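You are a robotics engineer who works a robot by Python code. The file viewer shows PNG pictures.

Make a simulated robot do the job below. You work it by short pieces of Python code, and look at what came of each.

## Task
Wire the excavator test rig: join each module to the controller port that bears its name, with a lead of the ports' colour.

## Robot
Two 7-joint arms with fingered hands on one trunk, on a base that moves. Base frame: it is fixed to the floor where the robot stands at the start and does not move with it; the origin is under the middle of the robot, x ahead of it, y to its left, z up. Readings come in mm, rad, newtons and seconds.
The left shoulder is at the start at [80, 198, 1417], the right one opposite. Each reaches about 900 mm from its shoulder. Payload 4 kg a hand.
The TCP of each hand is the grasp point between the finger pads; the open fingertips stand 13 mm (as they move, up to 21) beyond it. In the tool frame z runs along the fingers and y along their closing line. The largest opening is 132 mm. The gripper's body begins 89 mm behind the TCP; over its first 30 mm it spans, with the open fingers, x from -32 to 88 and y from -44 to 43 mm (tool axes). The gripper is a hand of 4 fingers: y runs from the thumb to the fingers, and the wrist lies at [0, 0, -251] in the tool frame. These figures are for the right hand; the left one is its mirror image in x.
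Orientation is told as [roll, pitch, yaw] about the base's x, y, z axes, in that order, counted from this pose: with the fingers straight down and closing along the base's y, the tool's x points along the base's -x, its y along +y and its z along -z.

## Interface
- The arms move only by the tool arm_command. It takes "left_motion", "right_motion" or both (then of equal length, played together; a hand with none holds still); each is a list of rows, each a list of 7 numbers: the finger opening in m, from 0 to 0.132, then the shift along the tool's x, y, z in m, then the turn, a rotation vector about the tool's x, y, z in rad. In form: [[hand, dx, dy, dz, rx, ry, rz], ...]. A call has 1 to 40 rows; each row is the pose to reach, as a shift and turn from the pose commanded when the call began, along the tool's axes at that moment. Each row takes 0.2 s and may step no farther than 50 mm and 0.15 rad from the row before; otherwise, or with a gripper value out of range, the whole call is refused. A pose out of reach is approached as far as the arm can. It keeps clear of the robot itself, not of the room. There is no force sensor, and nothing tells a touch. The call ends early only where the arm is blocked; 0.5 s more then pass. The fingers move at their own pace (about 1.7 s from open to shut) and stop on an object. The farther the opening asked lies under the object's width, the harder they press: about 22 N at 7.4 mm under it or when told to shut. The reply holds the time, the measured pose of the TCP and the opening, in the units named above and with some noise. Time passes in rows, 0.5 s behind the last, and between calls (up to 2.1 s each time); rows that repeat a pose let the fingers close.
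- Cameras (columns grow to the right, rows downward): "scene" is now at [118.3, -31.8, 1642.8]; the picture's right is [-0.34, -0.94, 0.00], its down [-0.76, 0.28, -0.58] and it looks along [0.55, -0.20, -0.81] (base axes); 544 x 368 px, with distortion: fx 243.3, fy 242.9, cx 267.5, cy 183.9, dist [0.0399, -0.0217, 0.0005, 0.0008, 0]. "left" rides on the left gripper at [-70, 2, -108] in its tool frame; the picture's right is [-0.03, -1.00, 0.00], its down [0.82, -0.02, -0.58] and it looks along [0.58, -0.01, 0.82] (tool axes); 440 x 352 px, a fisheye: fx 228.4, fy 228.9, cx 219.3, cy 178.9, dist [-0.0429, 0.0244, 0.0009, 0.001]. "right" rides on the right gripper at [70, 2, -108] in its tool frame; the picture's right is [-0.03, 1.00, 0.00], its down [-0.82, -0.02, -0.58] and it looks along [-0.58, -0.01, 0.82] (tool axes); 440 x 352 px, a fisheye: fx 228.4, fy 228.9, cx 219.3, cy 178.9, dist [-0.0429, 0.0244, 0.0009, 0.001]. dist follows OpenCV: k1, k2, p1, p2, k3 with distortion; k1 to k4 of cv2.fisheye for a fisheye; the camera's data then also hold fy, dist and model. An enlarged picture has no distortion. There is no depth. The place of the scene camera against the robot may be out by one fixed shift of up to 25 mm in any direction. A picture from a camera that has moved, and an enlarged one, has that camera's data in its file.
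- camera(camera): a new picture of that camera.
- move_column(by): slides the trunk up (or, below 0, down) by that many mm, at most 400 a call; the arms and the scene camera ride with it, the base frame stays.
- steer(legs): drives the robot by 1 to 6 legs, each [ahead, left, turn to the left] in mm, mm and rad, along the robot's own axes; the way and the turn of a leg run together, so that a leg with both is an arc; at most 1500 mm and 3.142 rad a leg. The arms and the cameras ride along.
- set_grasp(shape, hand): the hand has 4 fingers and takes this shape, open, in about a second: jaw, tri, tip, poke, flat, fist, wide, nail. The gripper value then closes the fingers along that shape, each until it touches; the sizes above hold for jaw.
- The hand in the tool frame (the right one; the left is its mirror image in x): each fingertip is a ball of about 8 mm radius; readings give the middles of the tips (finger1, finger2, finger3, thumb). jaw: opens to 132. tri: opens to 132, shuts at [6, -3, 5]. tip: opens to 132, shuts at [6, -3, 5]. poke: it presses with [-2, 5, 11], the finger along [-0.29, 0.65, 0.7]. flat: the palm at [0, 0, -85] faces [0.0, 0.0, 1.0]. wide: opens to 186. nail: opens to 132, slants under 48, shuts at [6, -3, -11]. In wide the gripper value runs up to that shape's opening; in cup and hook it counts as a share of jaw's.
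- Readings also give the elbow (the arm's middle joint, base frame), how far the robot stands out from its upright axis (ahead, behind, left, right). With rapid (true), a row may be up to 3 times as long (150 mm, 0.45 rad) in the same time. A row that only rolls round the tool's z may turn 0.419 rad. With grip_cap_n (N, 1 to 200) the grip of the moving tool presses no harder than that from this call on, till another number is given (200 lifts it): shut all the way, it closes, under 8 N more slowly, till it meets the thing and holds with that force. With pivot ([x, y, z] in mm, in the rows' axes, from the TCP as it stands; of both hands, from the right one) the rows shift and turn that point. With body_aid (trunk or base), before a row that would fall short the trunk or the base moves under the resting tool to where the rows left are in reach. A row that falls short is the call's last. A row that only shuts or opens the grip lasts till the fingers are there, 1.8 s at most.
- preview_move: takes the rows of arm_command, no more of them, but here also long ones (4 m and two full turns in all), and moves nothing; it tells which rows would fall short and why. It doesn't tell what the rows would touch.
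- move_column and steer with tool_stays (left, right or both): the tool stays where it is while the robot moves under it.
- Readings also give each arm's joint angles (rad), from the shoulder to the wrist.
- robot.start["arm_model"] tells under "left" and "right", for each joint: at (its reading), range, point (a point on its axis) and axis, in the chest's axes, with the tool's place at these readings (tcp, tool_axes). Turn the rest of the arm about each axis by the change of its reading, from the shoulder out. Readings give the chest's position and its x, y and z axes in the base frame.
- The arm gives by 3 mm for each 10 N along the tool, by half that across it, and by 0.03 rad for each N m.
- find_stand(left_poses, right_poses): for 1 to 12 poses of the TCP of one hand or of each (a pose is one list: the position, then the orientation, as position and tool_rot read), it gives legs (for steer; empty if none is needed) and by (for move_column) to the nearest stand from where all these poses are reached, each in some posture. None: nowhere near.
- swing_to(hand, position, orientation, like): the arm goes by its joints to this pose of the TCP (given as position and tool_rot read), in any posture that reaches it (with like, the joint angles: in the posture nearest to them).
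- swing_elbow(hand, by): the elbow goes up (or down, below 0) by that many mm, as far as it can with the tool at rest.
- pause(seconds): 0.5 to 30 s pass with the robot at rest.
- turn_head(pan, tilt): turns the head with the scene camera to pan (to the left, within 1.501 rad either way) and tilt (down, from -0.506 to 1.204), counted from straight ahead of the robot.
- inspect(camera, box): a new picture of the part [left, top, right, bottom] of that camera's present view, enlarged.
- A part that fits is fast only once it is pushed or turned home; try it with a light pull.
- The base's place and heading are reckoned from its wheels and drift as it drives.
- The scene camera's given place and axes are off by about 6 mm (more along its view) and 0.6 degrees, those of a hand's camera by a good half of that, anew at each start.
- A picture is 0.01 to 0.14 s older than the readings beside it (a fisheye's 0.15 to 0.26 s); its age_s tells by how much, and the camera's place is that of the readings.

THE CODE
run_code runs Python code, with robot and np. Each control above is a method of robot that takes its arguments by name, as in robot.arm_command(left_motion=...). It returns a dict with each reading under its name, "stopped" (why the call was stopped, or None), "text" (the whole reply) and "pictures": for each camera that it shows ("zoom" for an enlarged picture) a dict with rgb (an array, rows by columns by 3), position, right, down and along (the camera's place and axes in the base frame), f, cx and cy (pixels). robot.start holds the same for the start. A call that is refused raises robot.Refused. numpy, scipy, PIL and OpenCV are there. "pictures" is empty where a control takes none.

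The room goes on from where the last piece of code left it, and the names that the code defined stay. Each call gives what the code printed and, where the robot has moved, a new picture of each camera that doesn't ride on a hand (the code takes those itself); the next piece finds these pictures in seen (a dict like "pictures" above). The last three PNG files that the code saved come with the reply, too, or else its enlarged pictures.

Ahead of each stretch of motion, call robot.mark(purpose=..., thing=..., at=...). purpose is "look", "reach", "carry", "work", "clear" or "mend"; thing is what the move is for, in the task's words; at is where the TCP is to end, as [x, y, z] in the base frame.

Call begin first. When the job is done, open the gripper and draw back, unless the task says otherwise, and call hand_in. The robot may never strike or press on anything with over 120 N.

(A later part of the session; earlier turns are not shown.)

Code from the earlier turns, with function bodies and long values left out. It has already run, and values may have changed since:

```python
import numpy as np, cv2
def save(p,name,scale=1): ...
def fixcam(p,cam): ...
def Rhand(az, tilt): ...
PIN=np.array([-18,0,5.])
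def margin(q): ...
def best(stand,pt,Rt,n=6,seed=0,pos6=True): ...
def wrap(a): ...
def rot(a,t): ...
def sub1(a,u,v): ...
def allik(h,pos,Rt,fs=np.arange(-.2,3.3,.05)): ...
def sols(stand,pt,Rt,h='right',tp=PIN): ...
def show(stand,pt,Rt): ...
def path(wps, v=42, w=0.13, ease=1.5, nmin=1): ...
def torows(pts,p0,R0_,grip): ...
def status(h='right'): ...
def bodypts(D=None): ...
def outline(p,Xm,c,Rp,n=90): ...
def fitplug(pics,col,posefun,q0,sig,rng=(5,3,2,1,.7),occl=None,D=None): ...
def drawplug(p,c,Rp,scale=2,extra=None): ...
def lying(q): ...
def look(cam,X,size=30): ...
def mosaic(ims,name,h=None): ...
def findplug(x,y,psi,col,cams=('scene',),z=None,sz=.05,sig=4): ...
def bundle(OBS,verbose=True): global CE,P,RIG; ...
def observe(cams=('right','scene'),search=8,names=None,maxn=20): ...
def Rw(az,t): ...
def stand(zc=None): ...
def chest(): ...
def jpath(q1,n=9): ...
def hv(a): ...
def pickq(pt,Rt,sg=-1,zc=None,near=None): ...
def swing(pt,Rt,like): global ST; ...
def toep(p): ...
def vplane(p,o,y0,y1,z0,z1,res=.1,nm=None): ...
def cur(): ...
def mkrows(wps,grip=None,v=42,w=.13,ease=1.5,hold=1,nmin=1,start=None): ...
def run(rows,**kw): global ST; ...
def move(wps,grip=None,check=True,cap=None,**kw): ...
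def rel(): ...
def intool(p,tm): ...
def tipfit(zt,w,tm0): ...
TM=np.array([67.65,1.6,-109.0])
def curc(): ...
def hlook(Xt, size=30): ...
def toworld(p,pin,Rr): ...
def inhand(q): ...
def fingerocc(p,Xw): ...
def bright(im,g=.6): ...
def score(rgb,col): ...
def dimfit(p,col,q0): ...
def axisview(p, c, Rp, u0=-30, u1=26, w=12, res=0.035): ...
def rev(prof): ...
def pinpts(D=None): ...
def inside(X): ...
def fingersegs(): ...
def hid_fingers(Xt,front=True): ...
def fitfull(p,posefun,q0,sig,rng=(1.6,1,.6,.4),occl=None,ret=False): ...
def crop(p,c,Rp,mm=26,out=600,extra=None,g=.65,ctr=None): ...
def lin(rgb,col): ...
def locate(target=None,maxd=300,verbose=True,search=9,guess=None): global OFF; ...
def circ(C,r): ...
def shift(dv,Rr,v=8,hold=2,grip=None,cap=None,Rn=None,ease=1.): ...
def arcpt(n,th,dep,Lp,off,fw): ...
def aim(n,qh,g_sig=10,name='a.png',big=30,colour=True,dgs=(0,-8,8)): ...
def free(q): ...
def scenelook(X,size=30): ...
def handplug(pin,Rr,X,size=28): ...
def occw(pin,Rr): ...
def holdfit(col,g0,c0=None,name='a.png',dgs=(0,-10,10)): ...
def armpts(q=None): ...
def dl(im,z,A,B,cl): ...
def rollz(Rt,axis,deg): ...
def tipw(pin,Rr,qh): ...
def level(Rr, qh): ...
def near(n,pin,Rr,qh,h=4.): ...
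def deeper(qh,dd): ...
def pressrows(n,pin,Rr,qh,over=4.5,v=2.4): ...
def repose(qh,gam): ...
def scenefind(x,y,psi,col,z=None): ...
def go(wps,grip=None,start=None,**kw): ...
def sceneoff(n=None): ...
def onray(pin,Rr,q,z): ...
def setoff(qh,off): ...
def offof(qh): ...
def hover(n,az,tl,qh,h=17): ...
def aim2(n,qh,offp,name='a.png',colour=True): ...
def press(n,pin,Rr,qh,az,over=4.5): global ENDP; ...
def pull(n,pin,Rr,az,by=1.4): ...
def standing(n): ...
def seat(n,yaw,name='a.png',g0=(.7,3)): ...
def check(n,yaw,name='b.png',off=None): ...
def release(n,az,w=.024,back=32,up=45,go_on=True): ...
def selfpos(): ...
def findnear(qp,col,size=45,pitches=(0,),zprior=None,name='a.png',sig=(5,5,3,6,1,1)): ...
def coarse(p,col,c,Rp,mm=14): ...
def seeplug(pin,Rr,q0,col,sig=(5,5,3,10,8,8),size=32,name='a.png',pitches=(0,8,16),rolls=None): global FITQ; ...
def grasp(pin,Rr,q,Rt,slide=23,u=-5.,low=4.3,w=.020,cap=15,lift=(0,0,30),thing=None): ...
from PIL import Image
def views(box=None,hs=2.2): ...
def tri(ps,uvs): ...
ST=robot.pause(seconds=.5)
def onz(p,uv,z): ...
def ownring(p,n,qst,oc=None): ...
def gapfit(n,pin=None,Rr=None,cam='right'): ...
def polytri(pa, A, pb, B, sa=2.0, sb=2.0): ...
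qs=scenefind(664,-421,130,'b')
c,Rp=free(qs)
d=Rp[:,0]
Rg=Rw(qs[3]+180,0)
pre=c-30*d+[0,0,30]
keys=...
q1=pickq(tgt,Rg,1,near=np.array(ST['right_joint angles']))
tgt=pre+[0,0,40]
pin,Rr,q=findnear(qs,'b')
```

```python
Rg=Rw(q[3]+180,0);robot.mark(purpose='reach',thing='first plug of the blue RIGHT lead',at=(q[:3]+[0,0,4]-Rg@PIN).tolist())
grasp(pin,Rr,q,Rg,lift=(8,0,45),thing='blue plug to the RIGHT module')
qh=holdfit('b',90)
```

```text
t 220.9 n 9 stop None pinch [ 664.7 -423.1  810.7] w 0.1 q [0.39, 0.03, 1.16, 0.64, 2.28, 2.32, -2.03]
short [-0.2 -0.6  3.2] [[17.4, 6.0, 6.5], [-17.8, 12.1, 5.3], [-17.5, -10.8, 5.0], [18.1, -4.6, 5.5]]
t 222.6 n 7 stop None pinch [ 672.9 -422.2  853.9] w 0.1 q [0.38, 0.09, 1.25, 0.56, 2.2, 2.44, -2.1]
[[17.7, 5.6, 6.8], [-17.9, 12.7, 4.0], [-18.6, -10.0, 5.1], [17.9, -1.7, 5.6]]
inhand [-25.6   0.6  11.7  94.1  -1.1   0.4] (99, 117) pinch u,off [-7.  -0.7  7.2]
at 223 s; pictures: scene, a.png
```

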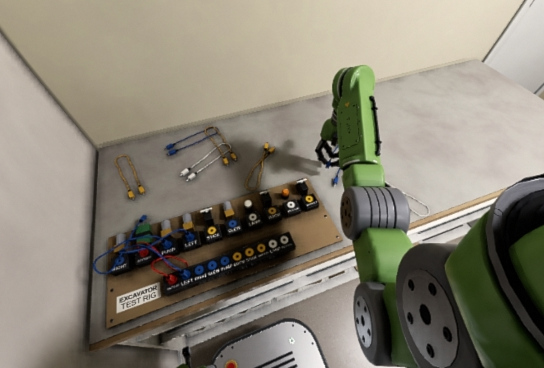

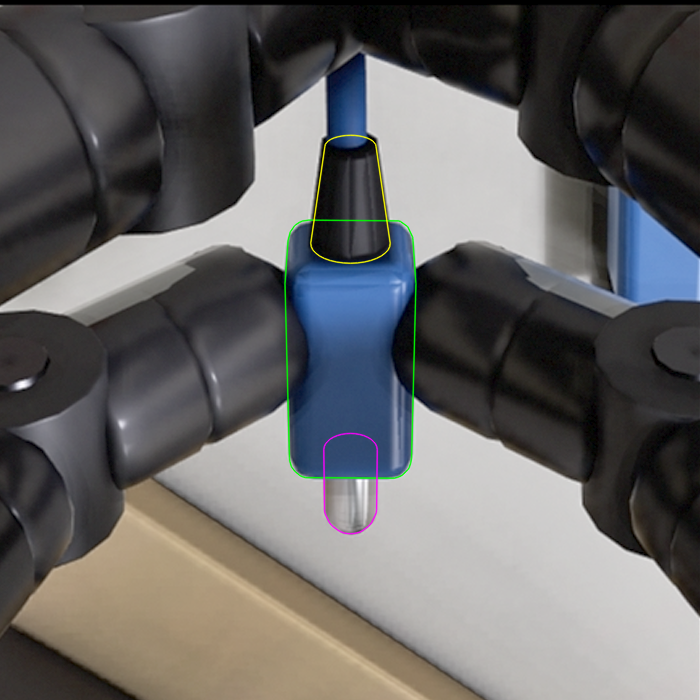

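```python
wps=[((695,-440,980),Rw(-38,25)),((715,-440,1110),Rw(-22,50)),((730,-400,1180),Rw(-10,68)),((742,-280,1185),Rw(0,74)),((745,-20,1175),Rw(8,75))]
robot.mark(purpose='carry',thing='blue plug to the RIGHT module',at=(P['mRIGHT']+[0,0,60]).tolist())
go(wps,0,v=34,hold=2,ease=2.5);views(None,2.0)
```

```text
t 230.4 n 27 stop None pinch [ 742.2  -19.6 1174.2] w 0.1 q [-0.66, -0.22, 1.26, 1.63, 2.21, 1.69, -1.9]
at 231 s; pictures: scene, h.png
```

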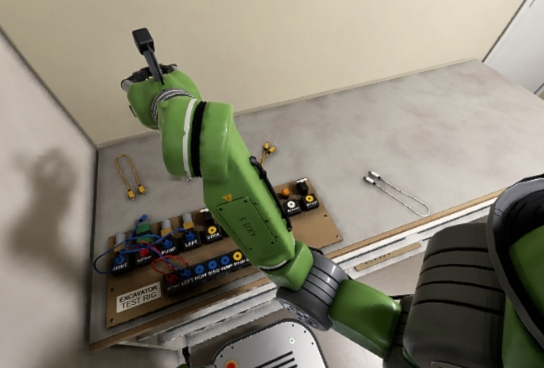

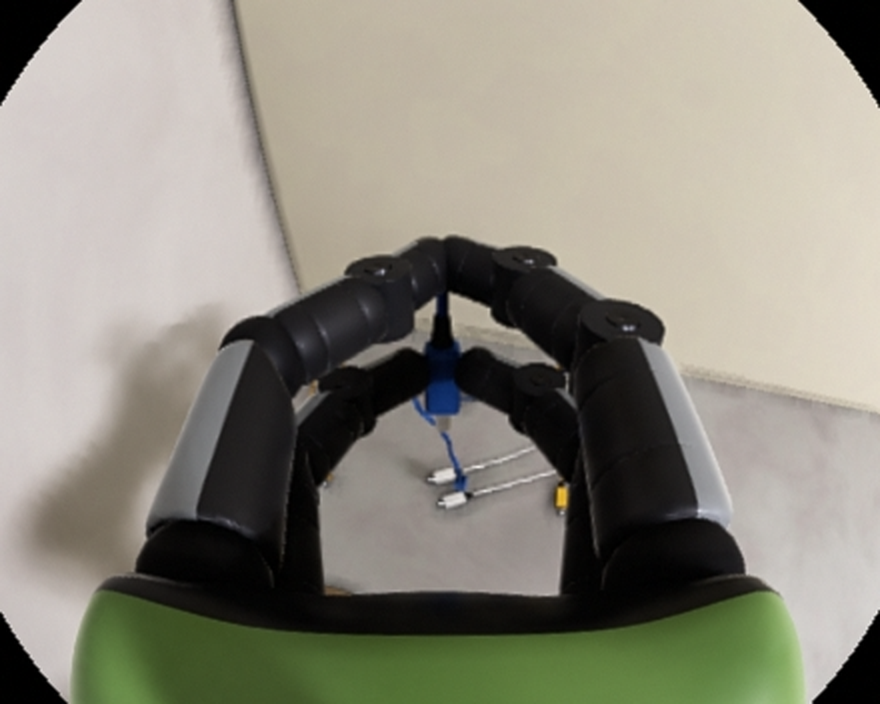

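```python
z=robot.inspect(camera='right',box=[170,150,290,280])['pictures']['zoom'];zh=fixcam(z,'right');Image.fromarray(np.asarray(z['rgb'])).resize((880,880),Image.LANCZOS).save('h.png');print(zh['position'],zh['f'],z.get('age_s'))
```

```text
[ 653.65  -32.87 1288.79] 699.6 0.258
at 234 s; pictures: h.png
```

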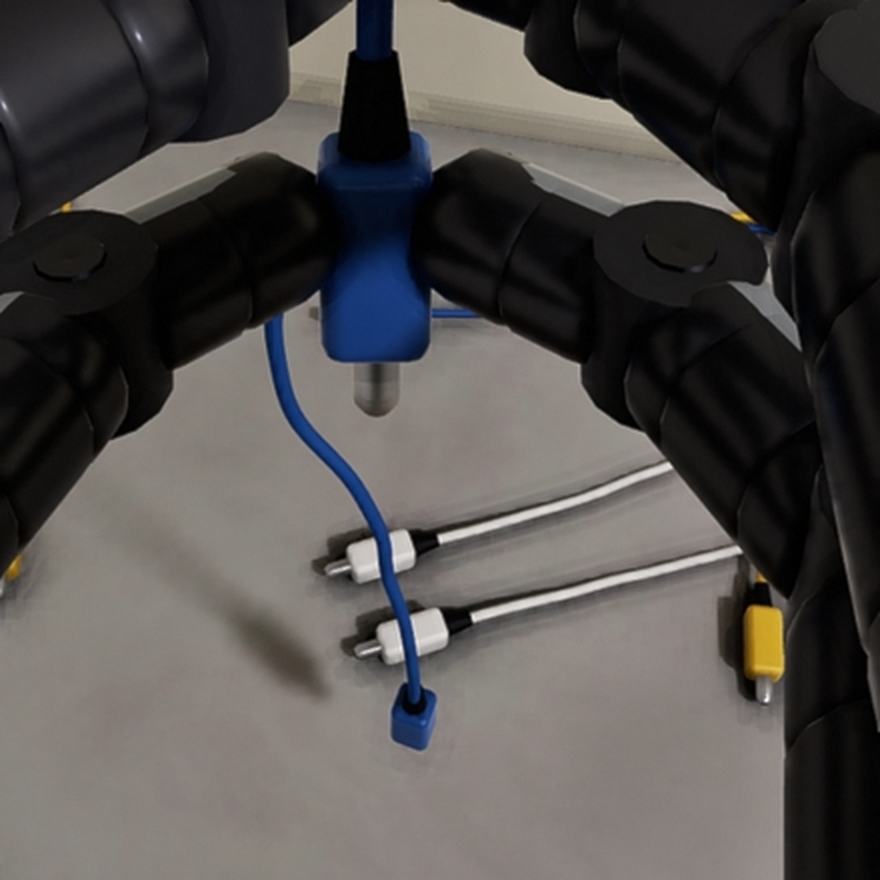

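```python
print(onz(zh,(413/2,718/2),860),onz(zh,(413/2,718/2),840))
n='mRIGHT';az=3;qh=setoff(qh,6.);hov,Rt=hover(n,az,77,qh);hov=hov-np.array([2,0,-1]);print(hov)
front=hov-60*hv(az)+[0,0,3];print(front)
wps=[((743,15,1150),Rw(10,75)),((742,55,1110),Rw(10,75)),((735,105,1045),Rw(9,75)),((705,165,990),Rw(7,76)),((640,203,970),Rw(4,77)),(front+[2,0,55],Rt),(front,Rt)]
rows=mkrows(wps,0,v=26,hold=2);print(len(rows),robot.preview_move(right_motion=rows)['text'][:300])
```

```text
[[801.14 -20.31 860.  ]] [[808.02 -19.72 840.  ]]
[646.8  215.78 873.05]
[586.88 212.64 876.05]
22 every row is in reach
right fingertips at the last pose, as now bent (base frame): [[595.0, 209.0, 912.0], [586.0, 201.0, 877.0], [585.0, 223.0, 876.0], [594.0, 216.0, 912.0]]
at 234 s; pictures: scene
```

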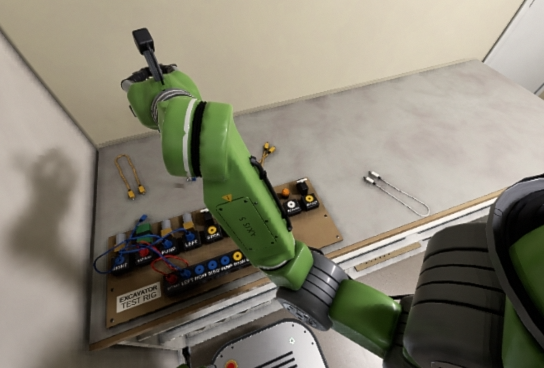

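```python
robot.mark(purpose='carry',thing='blue plug to the RIGHT module',at=(hov-Rt@PIN).tolist())
go(wps,0,v=26,hold=2);views(None,2.2)
pin,Rr=locate(n);print((pin-P[n]).round(1))
```

```text
t 238.9 n 22 stop None pinch [584.3 210.9 874.3] w 0.1 q [-1.46, -0.04, 0.61, 1.2, 1.37, 1.63, -0.76]
loc off [ 3.2  3.1 -0.7] rot [-0.12  0.06 -0.01] inl 90/99 {'mRIGHT': 33, 'cRIGHT': 66}
[-62.7   1.6  47.2]
at 239 s; pictures: scene, h.png
```

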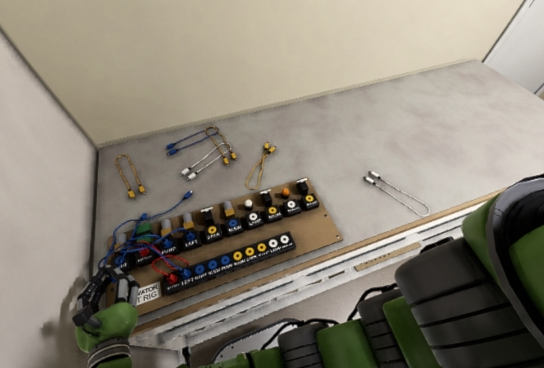

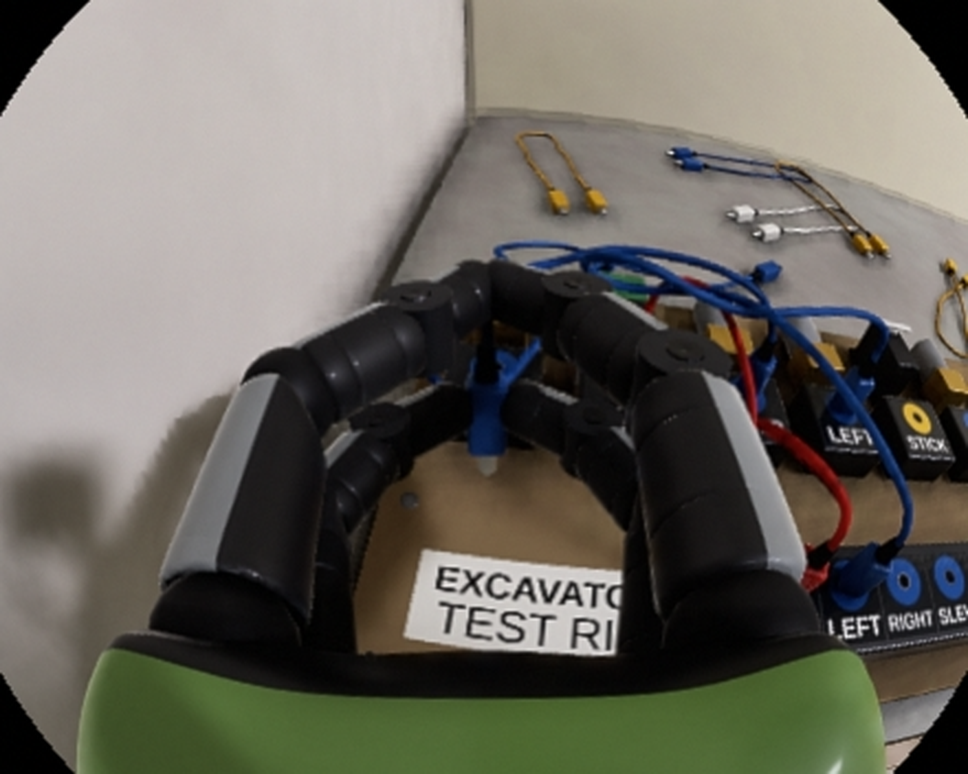

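```python
hov,Rt=hover(n,az,77,qh,h=15)
go([(hov-40*hv(az),Rt),(hov,Rt)],0,start=(pin,Rr),v=14,hold=2)
pin,Rr,qh=aim2(n,qh,6.,colour=False);views([75,185,205,300],2.0)
```

```text
t 240.9 n 9 stop None pinch [649.7 212.9 870.8] w 0.1 q [-1.31, 0.05, 0.56, 1.12, 1.45, 1.45, -0.69]
inhand [-23.7   0.7   9.3  96.   -0.5   0.5] (107, 121) pinch u,off [-5.3 -0.7  4.9] | axis [-0.32 -0.02 -0.95] tilt 18.7 tip-port [ 0.7  0.7 16.4] pinch-port [ 3.9  1.7 41.4] OFF [ 3.6  1.8 -1.9]
  blended off 5.6 tip-port [ 1.2  0.7 15.7]
at 241 s; pictures: scene, a.png, z.png, h.png
```

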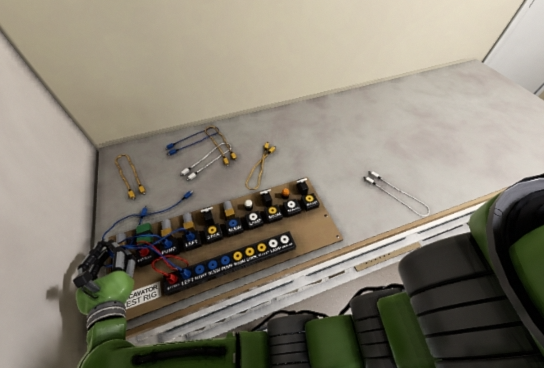

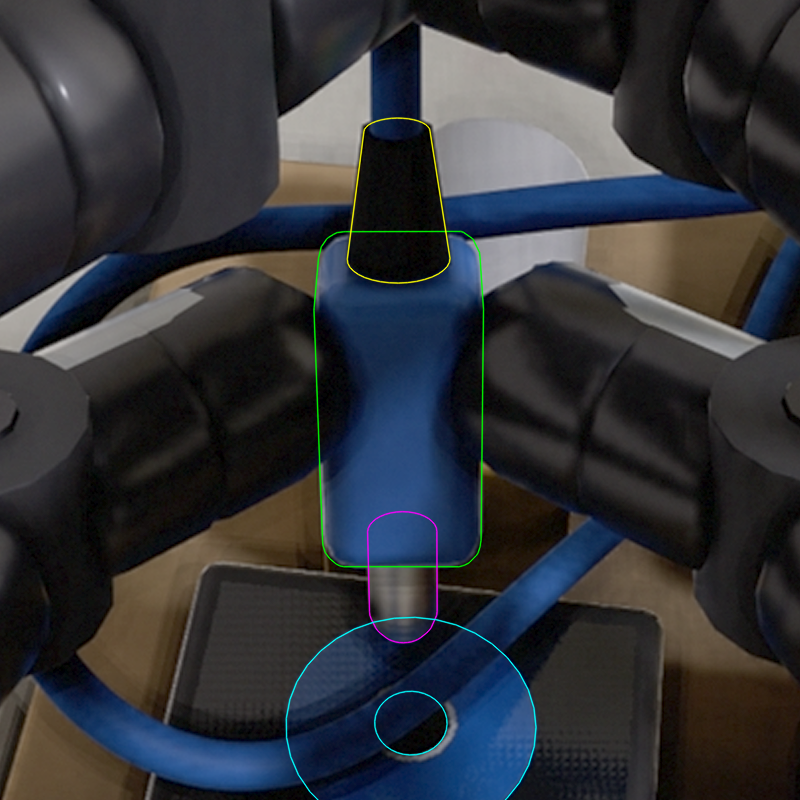

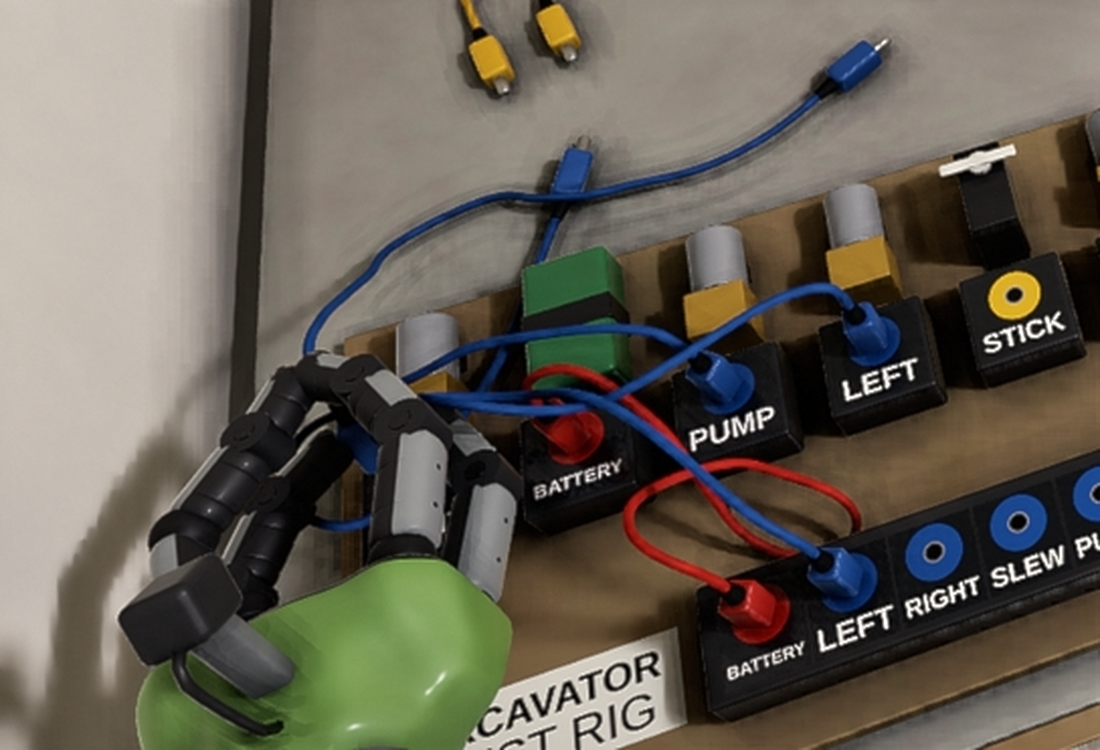

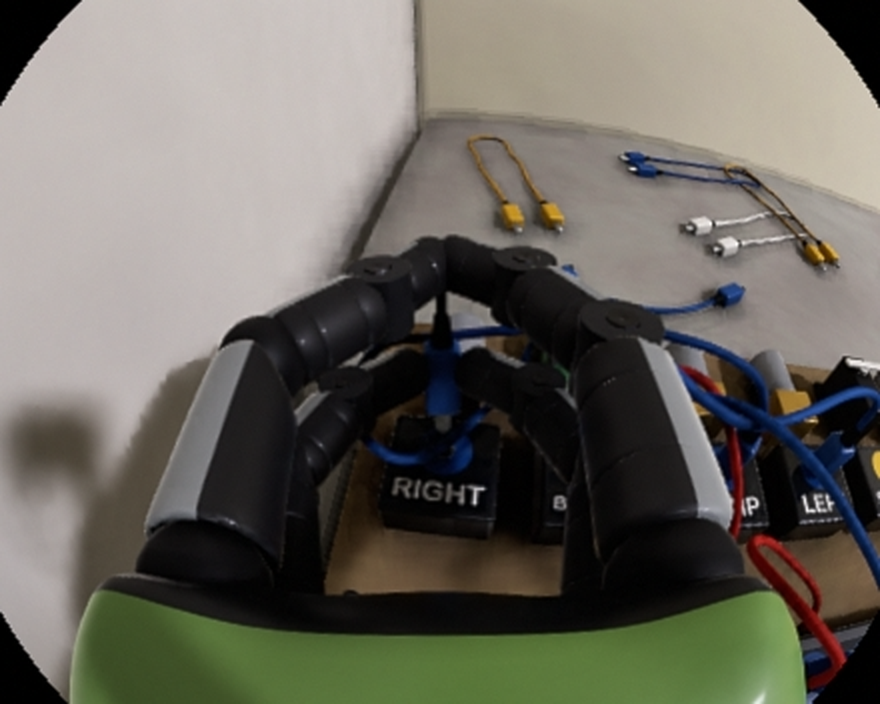

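```python
low,Rt=hover(n,az,77,qh,h=6.);a_=hv(az)
robot.mark(purpose='mend',thing='blue plug: out of the PUMP loop and back to the RIGHT port',at=(low-Rt@PIN).tolist())
wps=[(pin+[-6,0,30],Rt),(pin+[-40,0,33],Rt),(low-58*a_+[0,0,25],Rt),(low-56*a_+[0,0,1],Rt),(low-44*a_+[0,0,1],Rt)]
go(wps,0,start=(pin,Rr),v=17,hold=2)
pin,Rr=locate(n);print((tipw(pin,Rr,qh)[0]-P[n]).round(1))
z=robot.inspect(camera='right',box=[150,110,300,260])['pictures']['zoom'];save(bright(cv2.resize(np.asarray(z['rgb']),(880,880),interpolation=cv2.INTER_CUBIC),.65),'a.png');views([75,205,175,290],0)
```

```text
t 243.4 n 12 stop None pinch [604.3 208.4 861.7] w 0.1 q [-1.41, -0.02, 0.58, 1.16, 1.39, 1.56, -0.7]
loc off [ 1.9  4.2 -2.5] rot [-0.05  0.02  0.04] inl 138/142 {'mRIGHT': 23, 'mSTICK': 72, 'cRIGHT': 47}
[-45.1  -2.7   7. ]
at 243 s; pictures: scene, a.png, z.png
```

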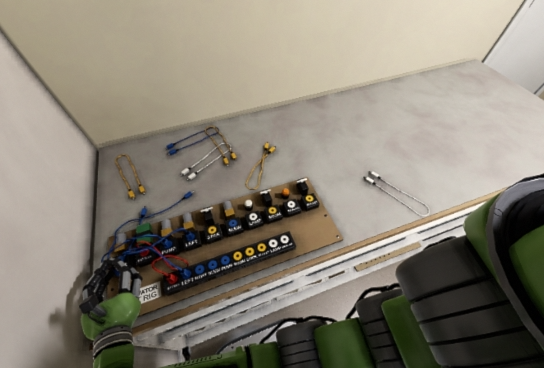

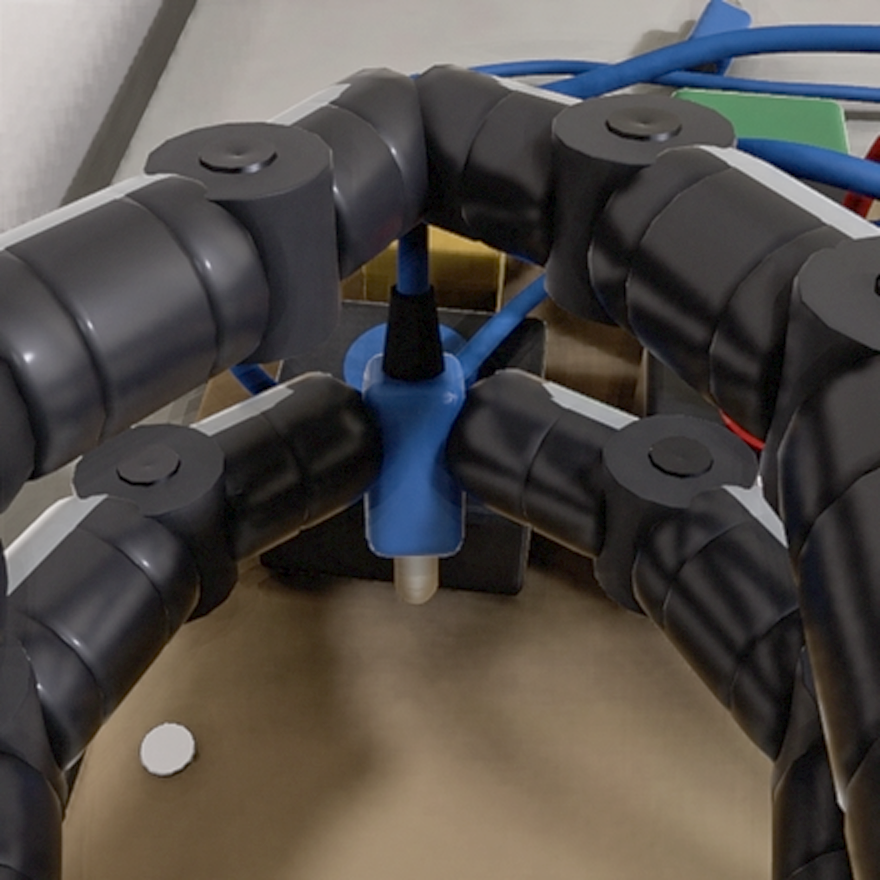

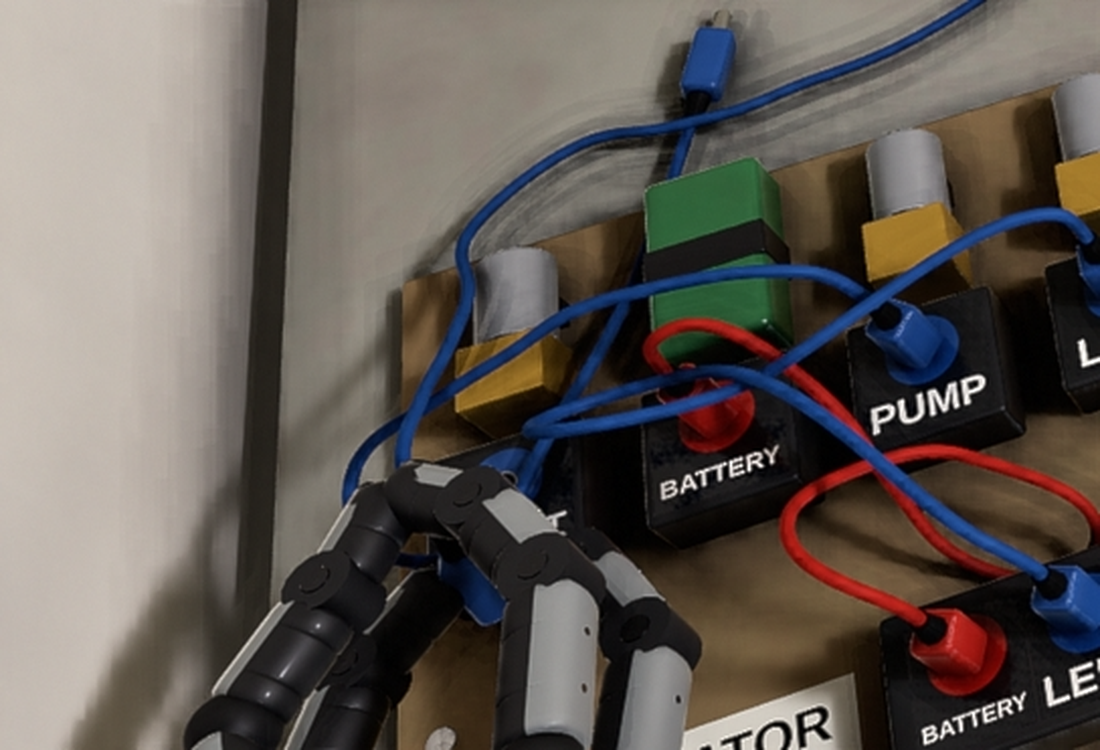

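```python
low,Rt=hover(n,az,77,qh,h=5.)
robot.mark(purpose='carry',thing='blue plug to the RIGHT module',at=(low-Rt@PIN).tolist())
go([(low-30*a_+[0,-2,0],Rt),(low-10*a_+[0,-2,0],Rt),(low-1.5*a_,Rt)],0,start=(pin,Rr),v=10,hold=2)
pin,Rr,qh=aim2(n,qh,5.8,colour=False);views([75,205,175,290],0)
```

```text
t 245.1 n 8 stop None pinch [647.8 211.8 860.4] w 0.1 q [-1.31, 0.05, 0.55, 1.11, 1.45, 1.44, -0.65]
inhand [-23.4   0.7   8.9  96.1  -0.4   1. ] (109, 122) pinch u,off [-4.9 -0.6  4.4] | axis [-0.33 -0.01 -0.95] tilt 19.0 tip-port [-2.  -0.2  7.8] pinch-port [ 1.7  0.6 32.4] OFF [ 1.1  2.6 -1.1]
  blended off 5.3 tip-port [-1.4 -0.2  7. ]
at 245 s; pictures: scene, a.png, z.png
```

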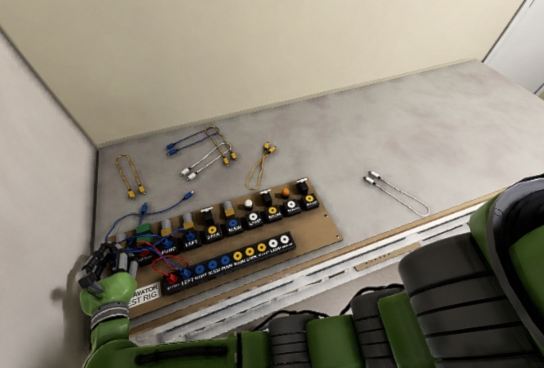

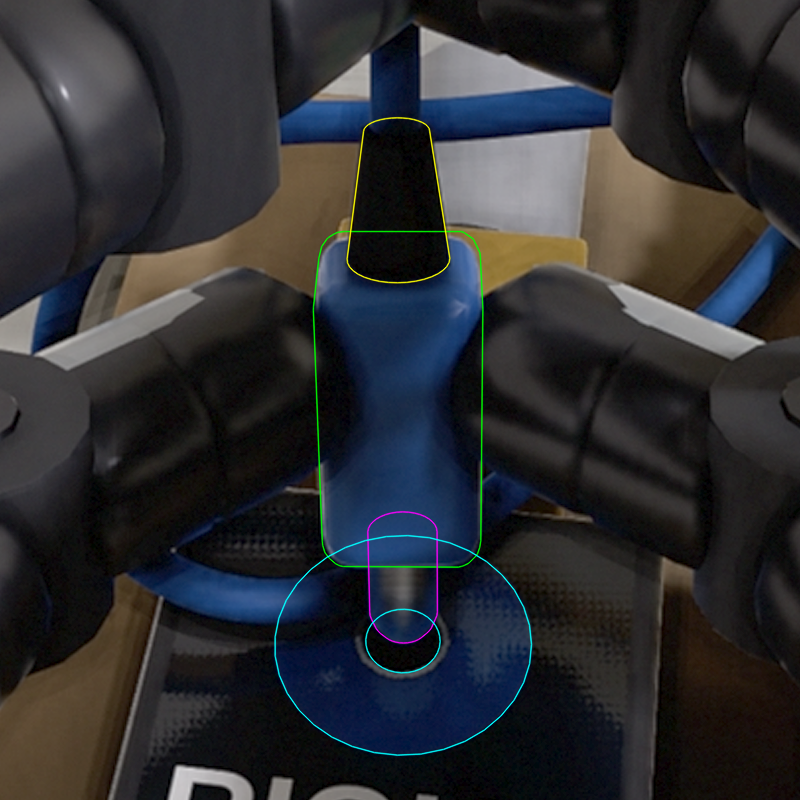

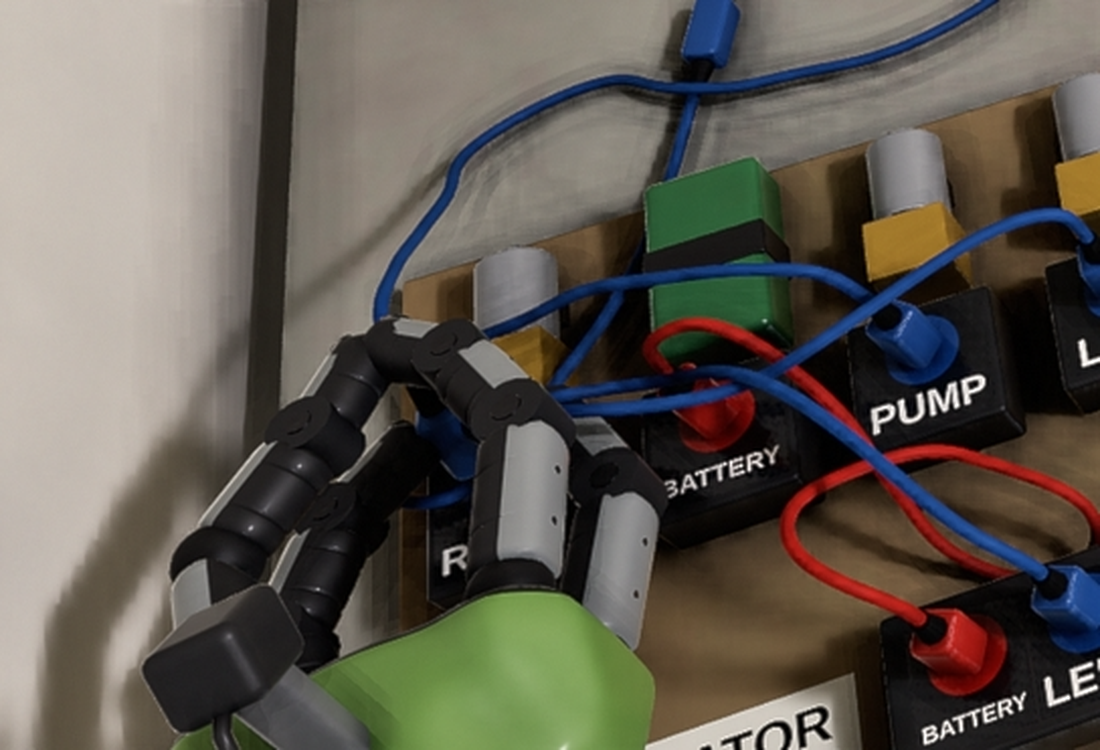

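```python
zs=fixcam(robot.inspect(camera='scene',box=[105,222,155,256])['pictures']['zoom'],'scene')
zh=toworld(intool(robot.inspect(camera='right',box=[185,140,275,230])['pictures']['zoom'],TM),pin,Rr)
save(np.hstack([bright(cv2.resize(np.asarray(zs['rgb']),(1088,742),interpolation=cv2.INTER_CUBIC),.7),bright(cv2.resize(np.asarray(zh['rgb']),(880,880),interpolation=cv2.INTER_CUBIC),.65)[:742]]),'a.png')
```

```text
at 245 s; pictures: a.png
```

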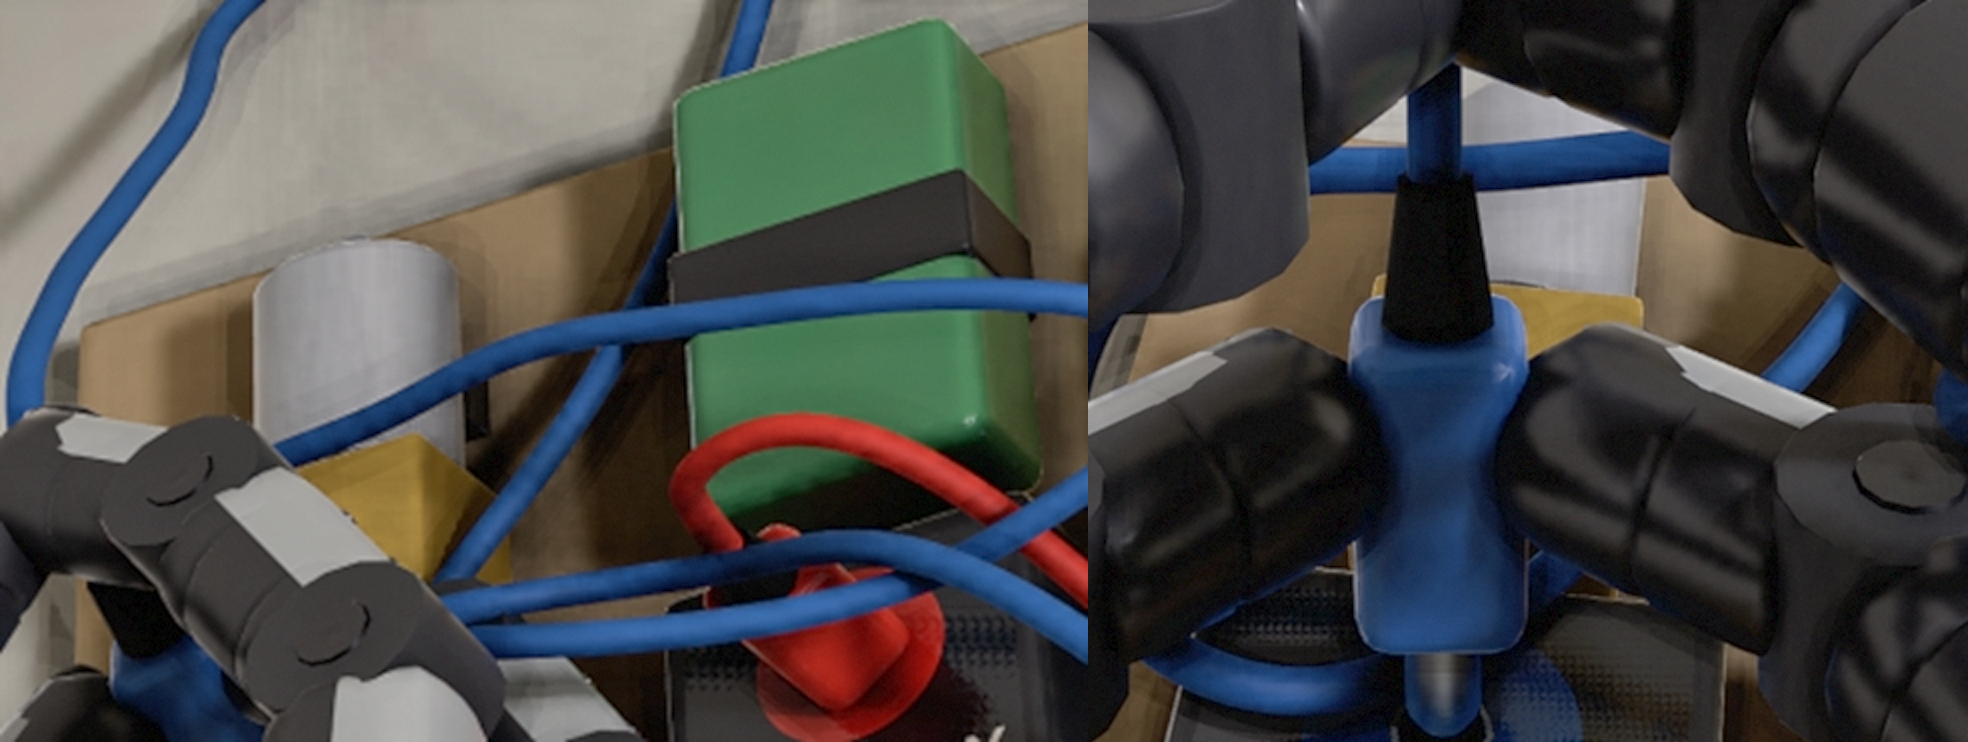

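```python
zs['position']=zs['position']-sceneoff('mRIGHT')
X,e=tri([zs,zh],[(416/2,434/2),(553/2,297/2)]);print('gear corner',(X-P[n]).round(1),e)
print('module back edge',(onz(zh,[(250/2,572/2),(555/2,603/2)],828.4)-P[n]).round(1))
print('gear front right top',(onz(zs,[(425/2,560/2)],X[2])-P[n]).round(1))
L=polytri(zs,[(610,360),(560,440),(500,520),(460,575)],zh,[(450,590),(480,555),(690,385),(730,335),(765,295),(800,250)]);print((L-P[n]).round())
```

```text
gear corner [ 43.6 -16.1   3.3] [array([-0.3, -0.2]), array([0.2, 0.4])]
module back edge [[ 15.2   9.1  -0.3]
 [ 12.9 -15.8  -0.3]]
gear front right top [[ 26.6 -15.1   3.3]]
[700. 181. 817.] 0.1
[688. 187. 822.] 0.1
[679. 194. 825.] 0.0
[673. 198. 826.] 0.1
[[ 53. -34. -11.]
 [ 41. -28.  -6.]
 [ 32. -21.  -4.]
 [ 26. -17.  -3.]]
at 245 s; pictures: 1282_zoom.png, 1284_zoom.png, 1286_zoom.png
```

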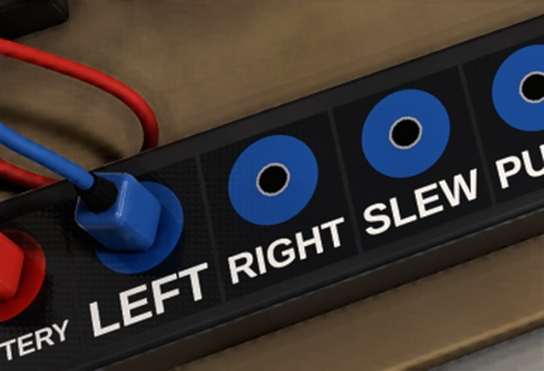

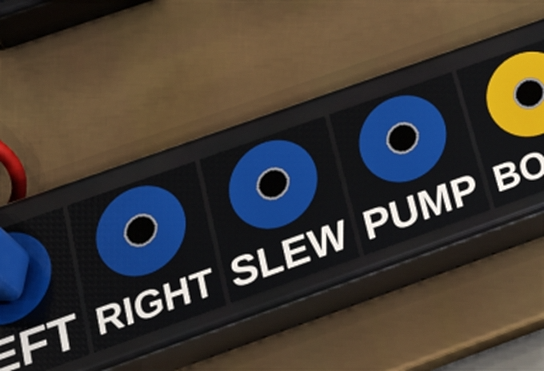

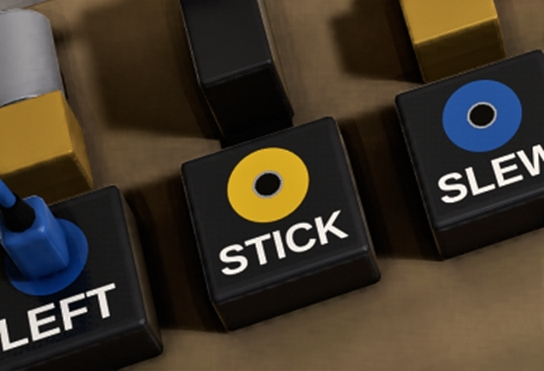

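```python
low,Rt=hover(n,az,77,qh,h=4.4);Rt=Rr;low=P[n]+[0,0,4.4]-tipw(np.zeros(3),Rr,qh)[0]
robot.mark(purpose='mend',thing='push the PUMP cord off the RIGHT port',at=(low-Rt@PIN).tolist())
go([(low+[2,1,.3],Rt),(low+[16,4,0],Rt),(low+[16.5,4,0],Rt),(low+[2,0,.3],Rt),(low,Rt)],0,start=(pin,Rr),v=5.5,hold=2,ease=0)
pin,Rr,qh=aim2(n,qh,5.6,colour=False)
```

```text
t 247.1 n 9 stop None pinch [650.6 212.4 857.4] w 0.1 q [-1.31, 0.06, 0.54, 1.1, 1.45, 1.43, -0.64]
inhand [-23.6   0.7   9.1  95.8  -0.4   1. ] (104, 120) pinch u,off [-5.1 -0.6  4.6] | axis [-0.32 -0.01 -0.95] tilt 18.7 tip-port [1.2 0.8 5.5] pinch-port [ 4.7  1.7 30.3] OFF [ 2.7  2.9 -0.3]
  blended off 5.3 tip-port [1.7 0.9 5. ]
at 247 s; pictures: scene, a.png
```

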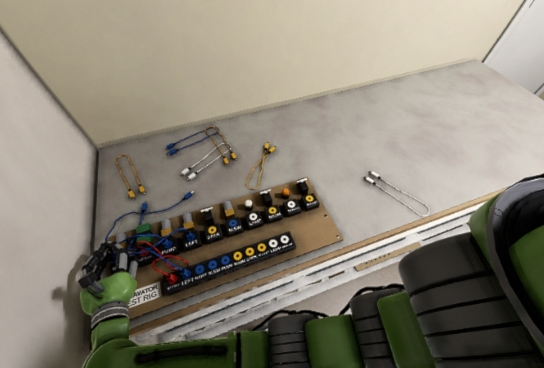

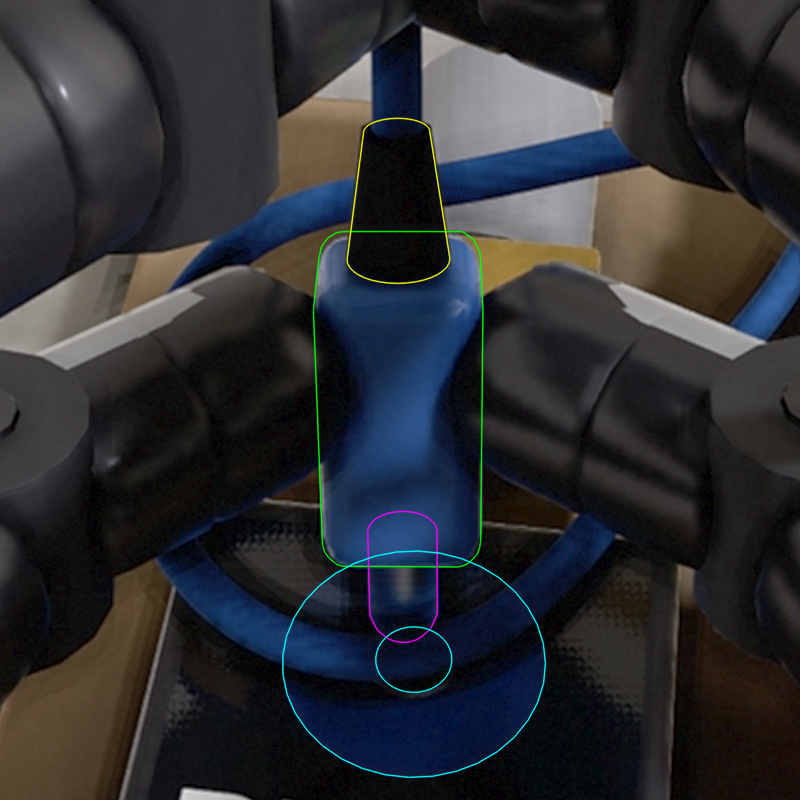

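```python
zs=fixcam(robot.inspect(camera='scene',box=[92,200,172,272])['pictures']['zoom'],'scene');zs['position']=zs['position']-sceneoff('mRIGHT')
zh=toworld(intool(robot.inspect(camera='right',box=[165,110,325,270])['pictures']['zoom'],TM),pin,Rr)
save(np.hstack([bright(cv2.resize(np.asarray(zs['rgb']),(1088,742),interpolation=cv2.INTER_CUBIC),.7),bright(cv2.resize(np.asarray(zh['rgb']),(880,880),interpolation=cv2.INTER_CUBIC),.65)[:742]]),'a.png')
```

```text
at 247 s; pictures: a.png
```

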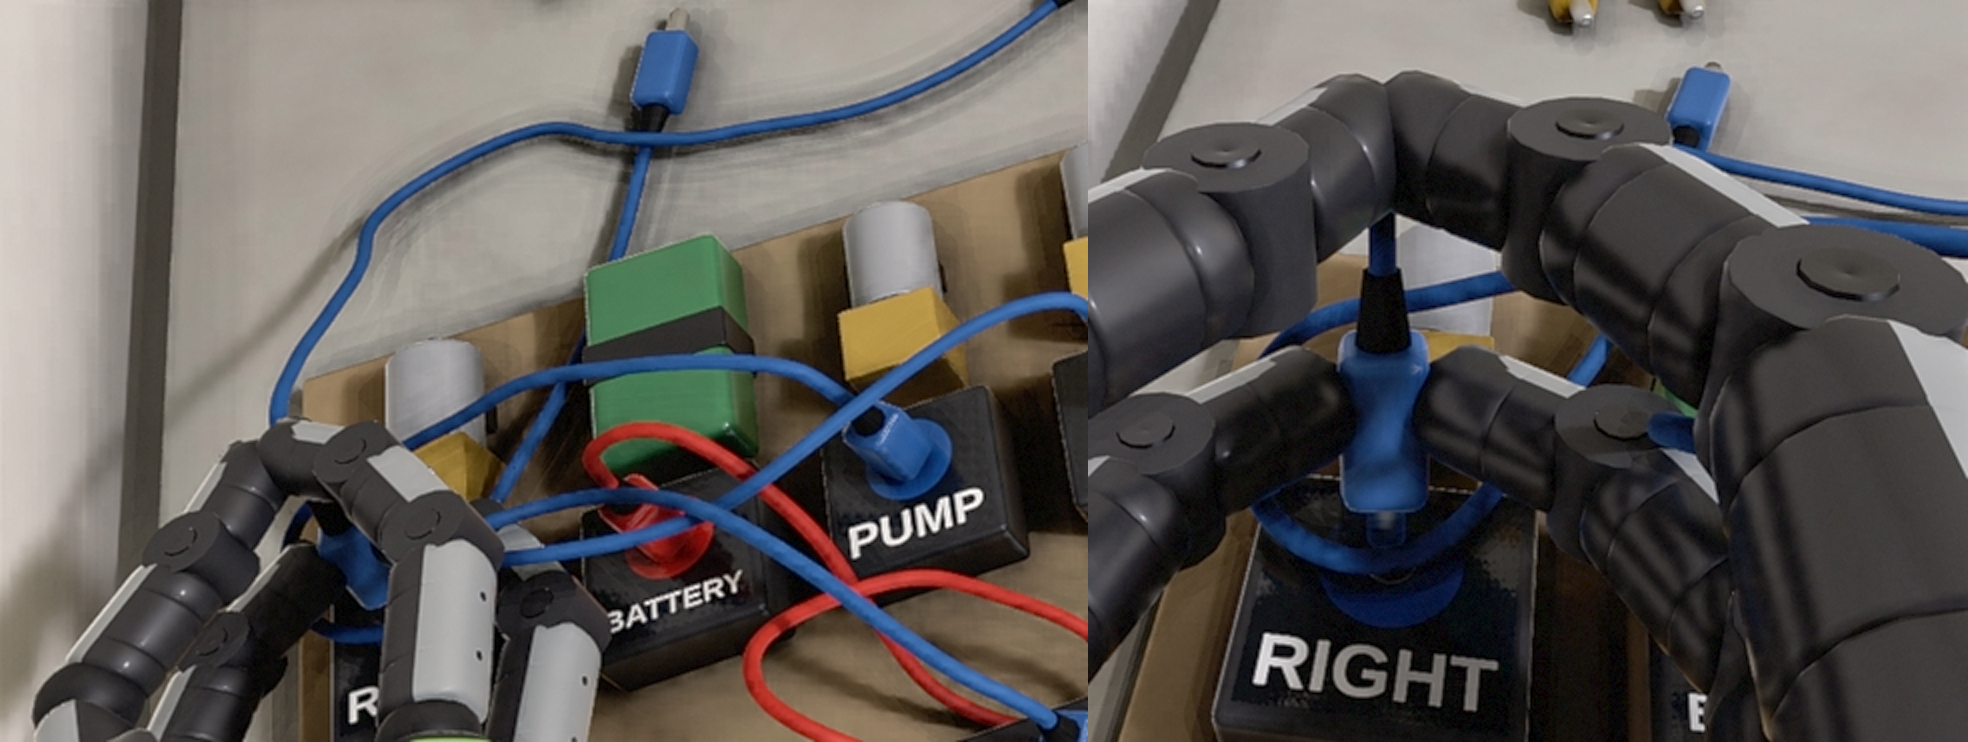

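```python
L=polytri(zs,[(300,520),(412,441),(450,418),(500,387)],zh,[(172,352),(205,322),(260,303),(330,288),(420,279),(520,265)]);print((L-P[n]).round())
L=polytri(zs,[(320,630),(345,636),(375,634)],zh,[(168,515),(200,545),(260,563),(310,562),(360,540),(400,497)]);print((L-P[n]).round())
print('wall foot',onz(zs,[(160,100),(150,300),(140,500)],797).round(), onz(zs,[(143,100),(133,300)],797).round())
```

```text
[663. 224. 865.] 0.0
[677. 200. 858.] 0.1
[679. 191. 858.] 0.0
[687. 182. 851.] 1.3
[[ 16.   9.  36.]
 [ 30. -15.  29.]
 [ 32. -24.  29.]
 [ 40. -33.  22.]]
[650. 235. 835.] 0.3
[648. 231. 832.] 0.1
[623. 207. 872.] 0.0
[[  3.  20.   7.]
 [  1.  16.   3.]
 [-24.  -7.  44.]]
wall foot [[803. 240. 797.]
 [683. 256. 797.]
 [583. 269. 797.]] [[807. 249. 797.]
 [687. 264. 797.]]
at 247 s; pictures: none, as the robot has not moved
```

```python
for A,B in fingersegs():print(np.round(A),np.round(B))
zc_=fixcam(robot.inspect(camera='right',box=[170,0,260,90])['pictures']['zoom'],'right');Image.fromarray(np.asarray(zc_['rgb'])).resize((880,880),Image.LANCZOS).save('h.png')
zs2=fixcam(robot.inspect(camera='scene',box=[70,120,130,170])['pictures']['zoom'],'scene');Image.fromarray(np.asarray(zs2['rgb'])).save('z.png')
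```

```text
[18.  6.  7.] [18. 24. -6.]
[18. 24. -6.] [ 18.  37. -37.]
[-18.  13.   4.] [-18.  31.  -9.]
[-18.  31.  -9.] [-18.  44. -40.]
[-19. -10.   5.] [-19. -28.  -8.]
[-19. -28.  -8.] [-19. -42. -39.]
[18. -2.  6.] [ 18. -20.  -7.]
[ 18. -20.  -7.] [ 18. -33. -38.]
at 247 s; pictures: h.png, z.png
```

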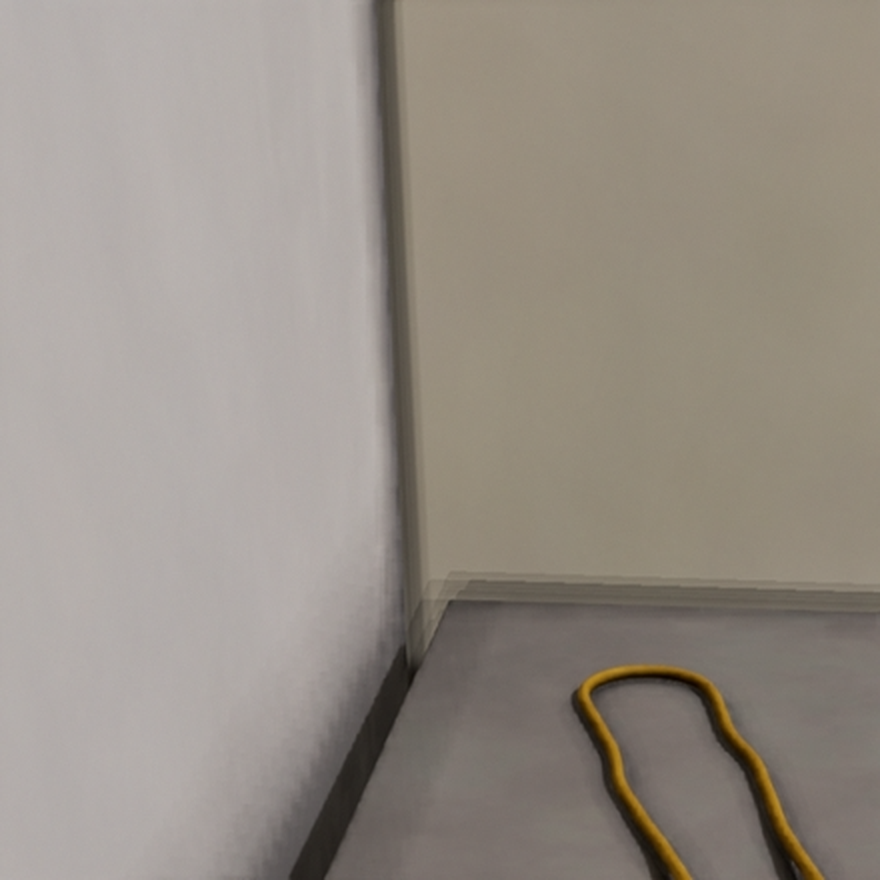

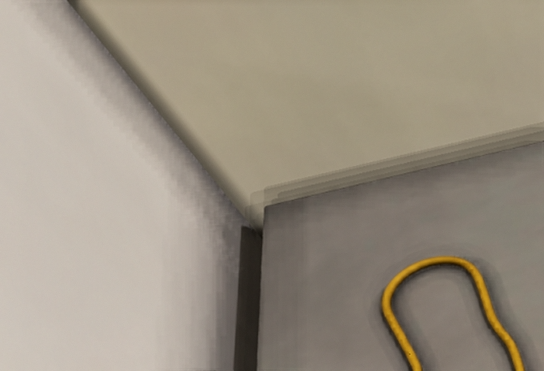

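```python
b0=P[n]-tipw(np.zeros(3),Rr,qh)[0];Rt=Rr
robot.mark(purpose='mend',thing='push the PUMP loop off the RIGHT port',at=(b0+[0,0,24]-Rt@PIN).tolist())
go([(b0+[8,6,11],Rt),(b0+[35,10,11],Rt),(b0+[80,9,11],Rt),(b0+[82,9,20],Rt),(b0+[62,8,46],Rt),(b0+[20,3,46],Rt),(b0+[-3,0,26],Rt)],0,start=(pin,Rr),v=15,hold=2,ease=1)
pin,Rr=locate(n);print((tipw(pin,Rr,qh)[0]-P[n]).round(1))
def two(sb,hb):
    global zs,zh
    zs=fixcam(robot.inspect(camera='scene',box=sb)['pictures']['zoom'],'scene')
    zh=toworld(intool(robot.inspect(camera='right',box=hb)['pictures']['zoom'],TM),pin,Rr)
    save(np.hstack([bright(cv2.resize(np.asarray(zs['rgb']),(1088,742),interpolation=cv2.INTER_CUBIC),.7),bright(cv2.resize(np.asarray(zh['rgb']),(880,880),interpolation=cv2.INTER_CUBIC),.65)[:742]]),'a.png')
two([92,200,172,272],[145,120,305,280])
```

```text
t 250.6 n 17 stop None pinch [646.8 210.4 878.7] w 0.1 q [-1.32, 0.02, 0.6, 1.13, 1.46, 1.46, -0.71]
loc off [ 3.8  2.8 -0.9] rot [-0.    0.02  0.  ] inl 55/60 {'mRIGHT': 60}
[-2.6 -0.2 25.9]
at 252 s; pictures: scene, a.png
```

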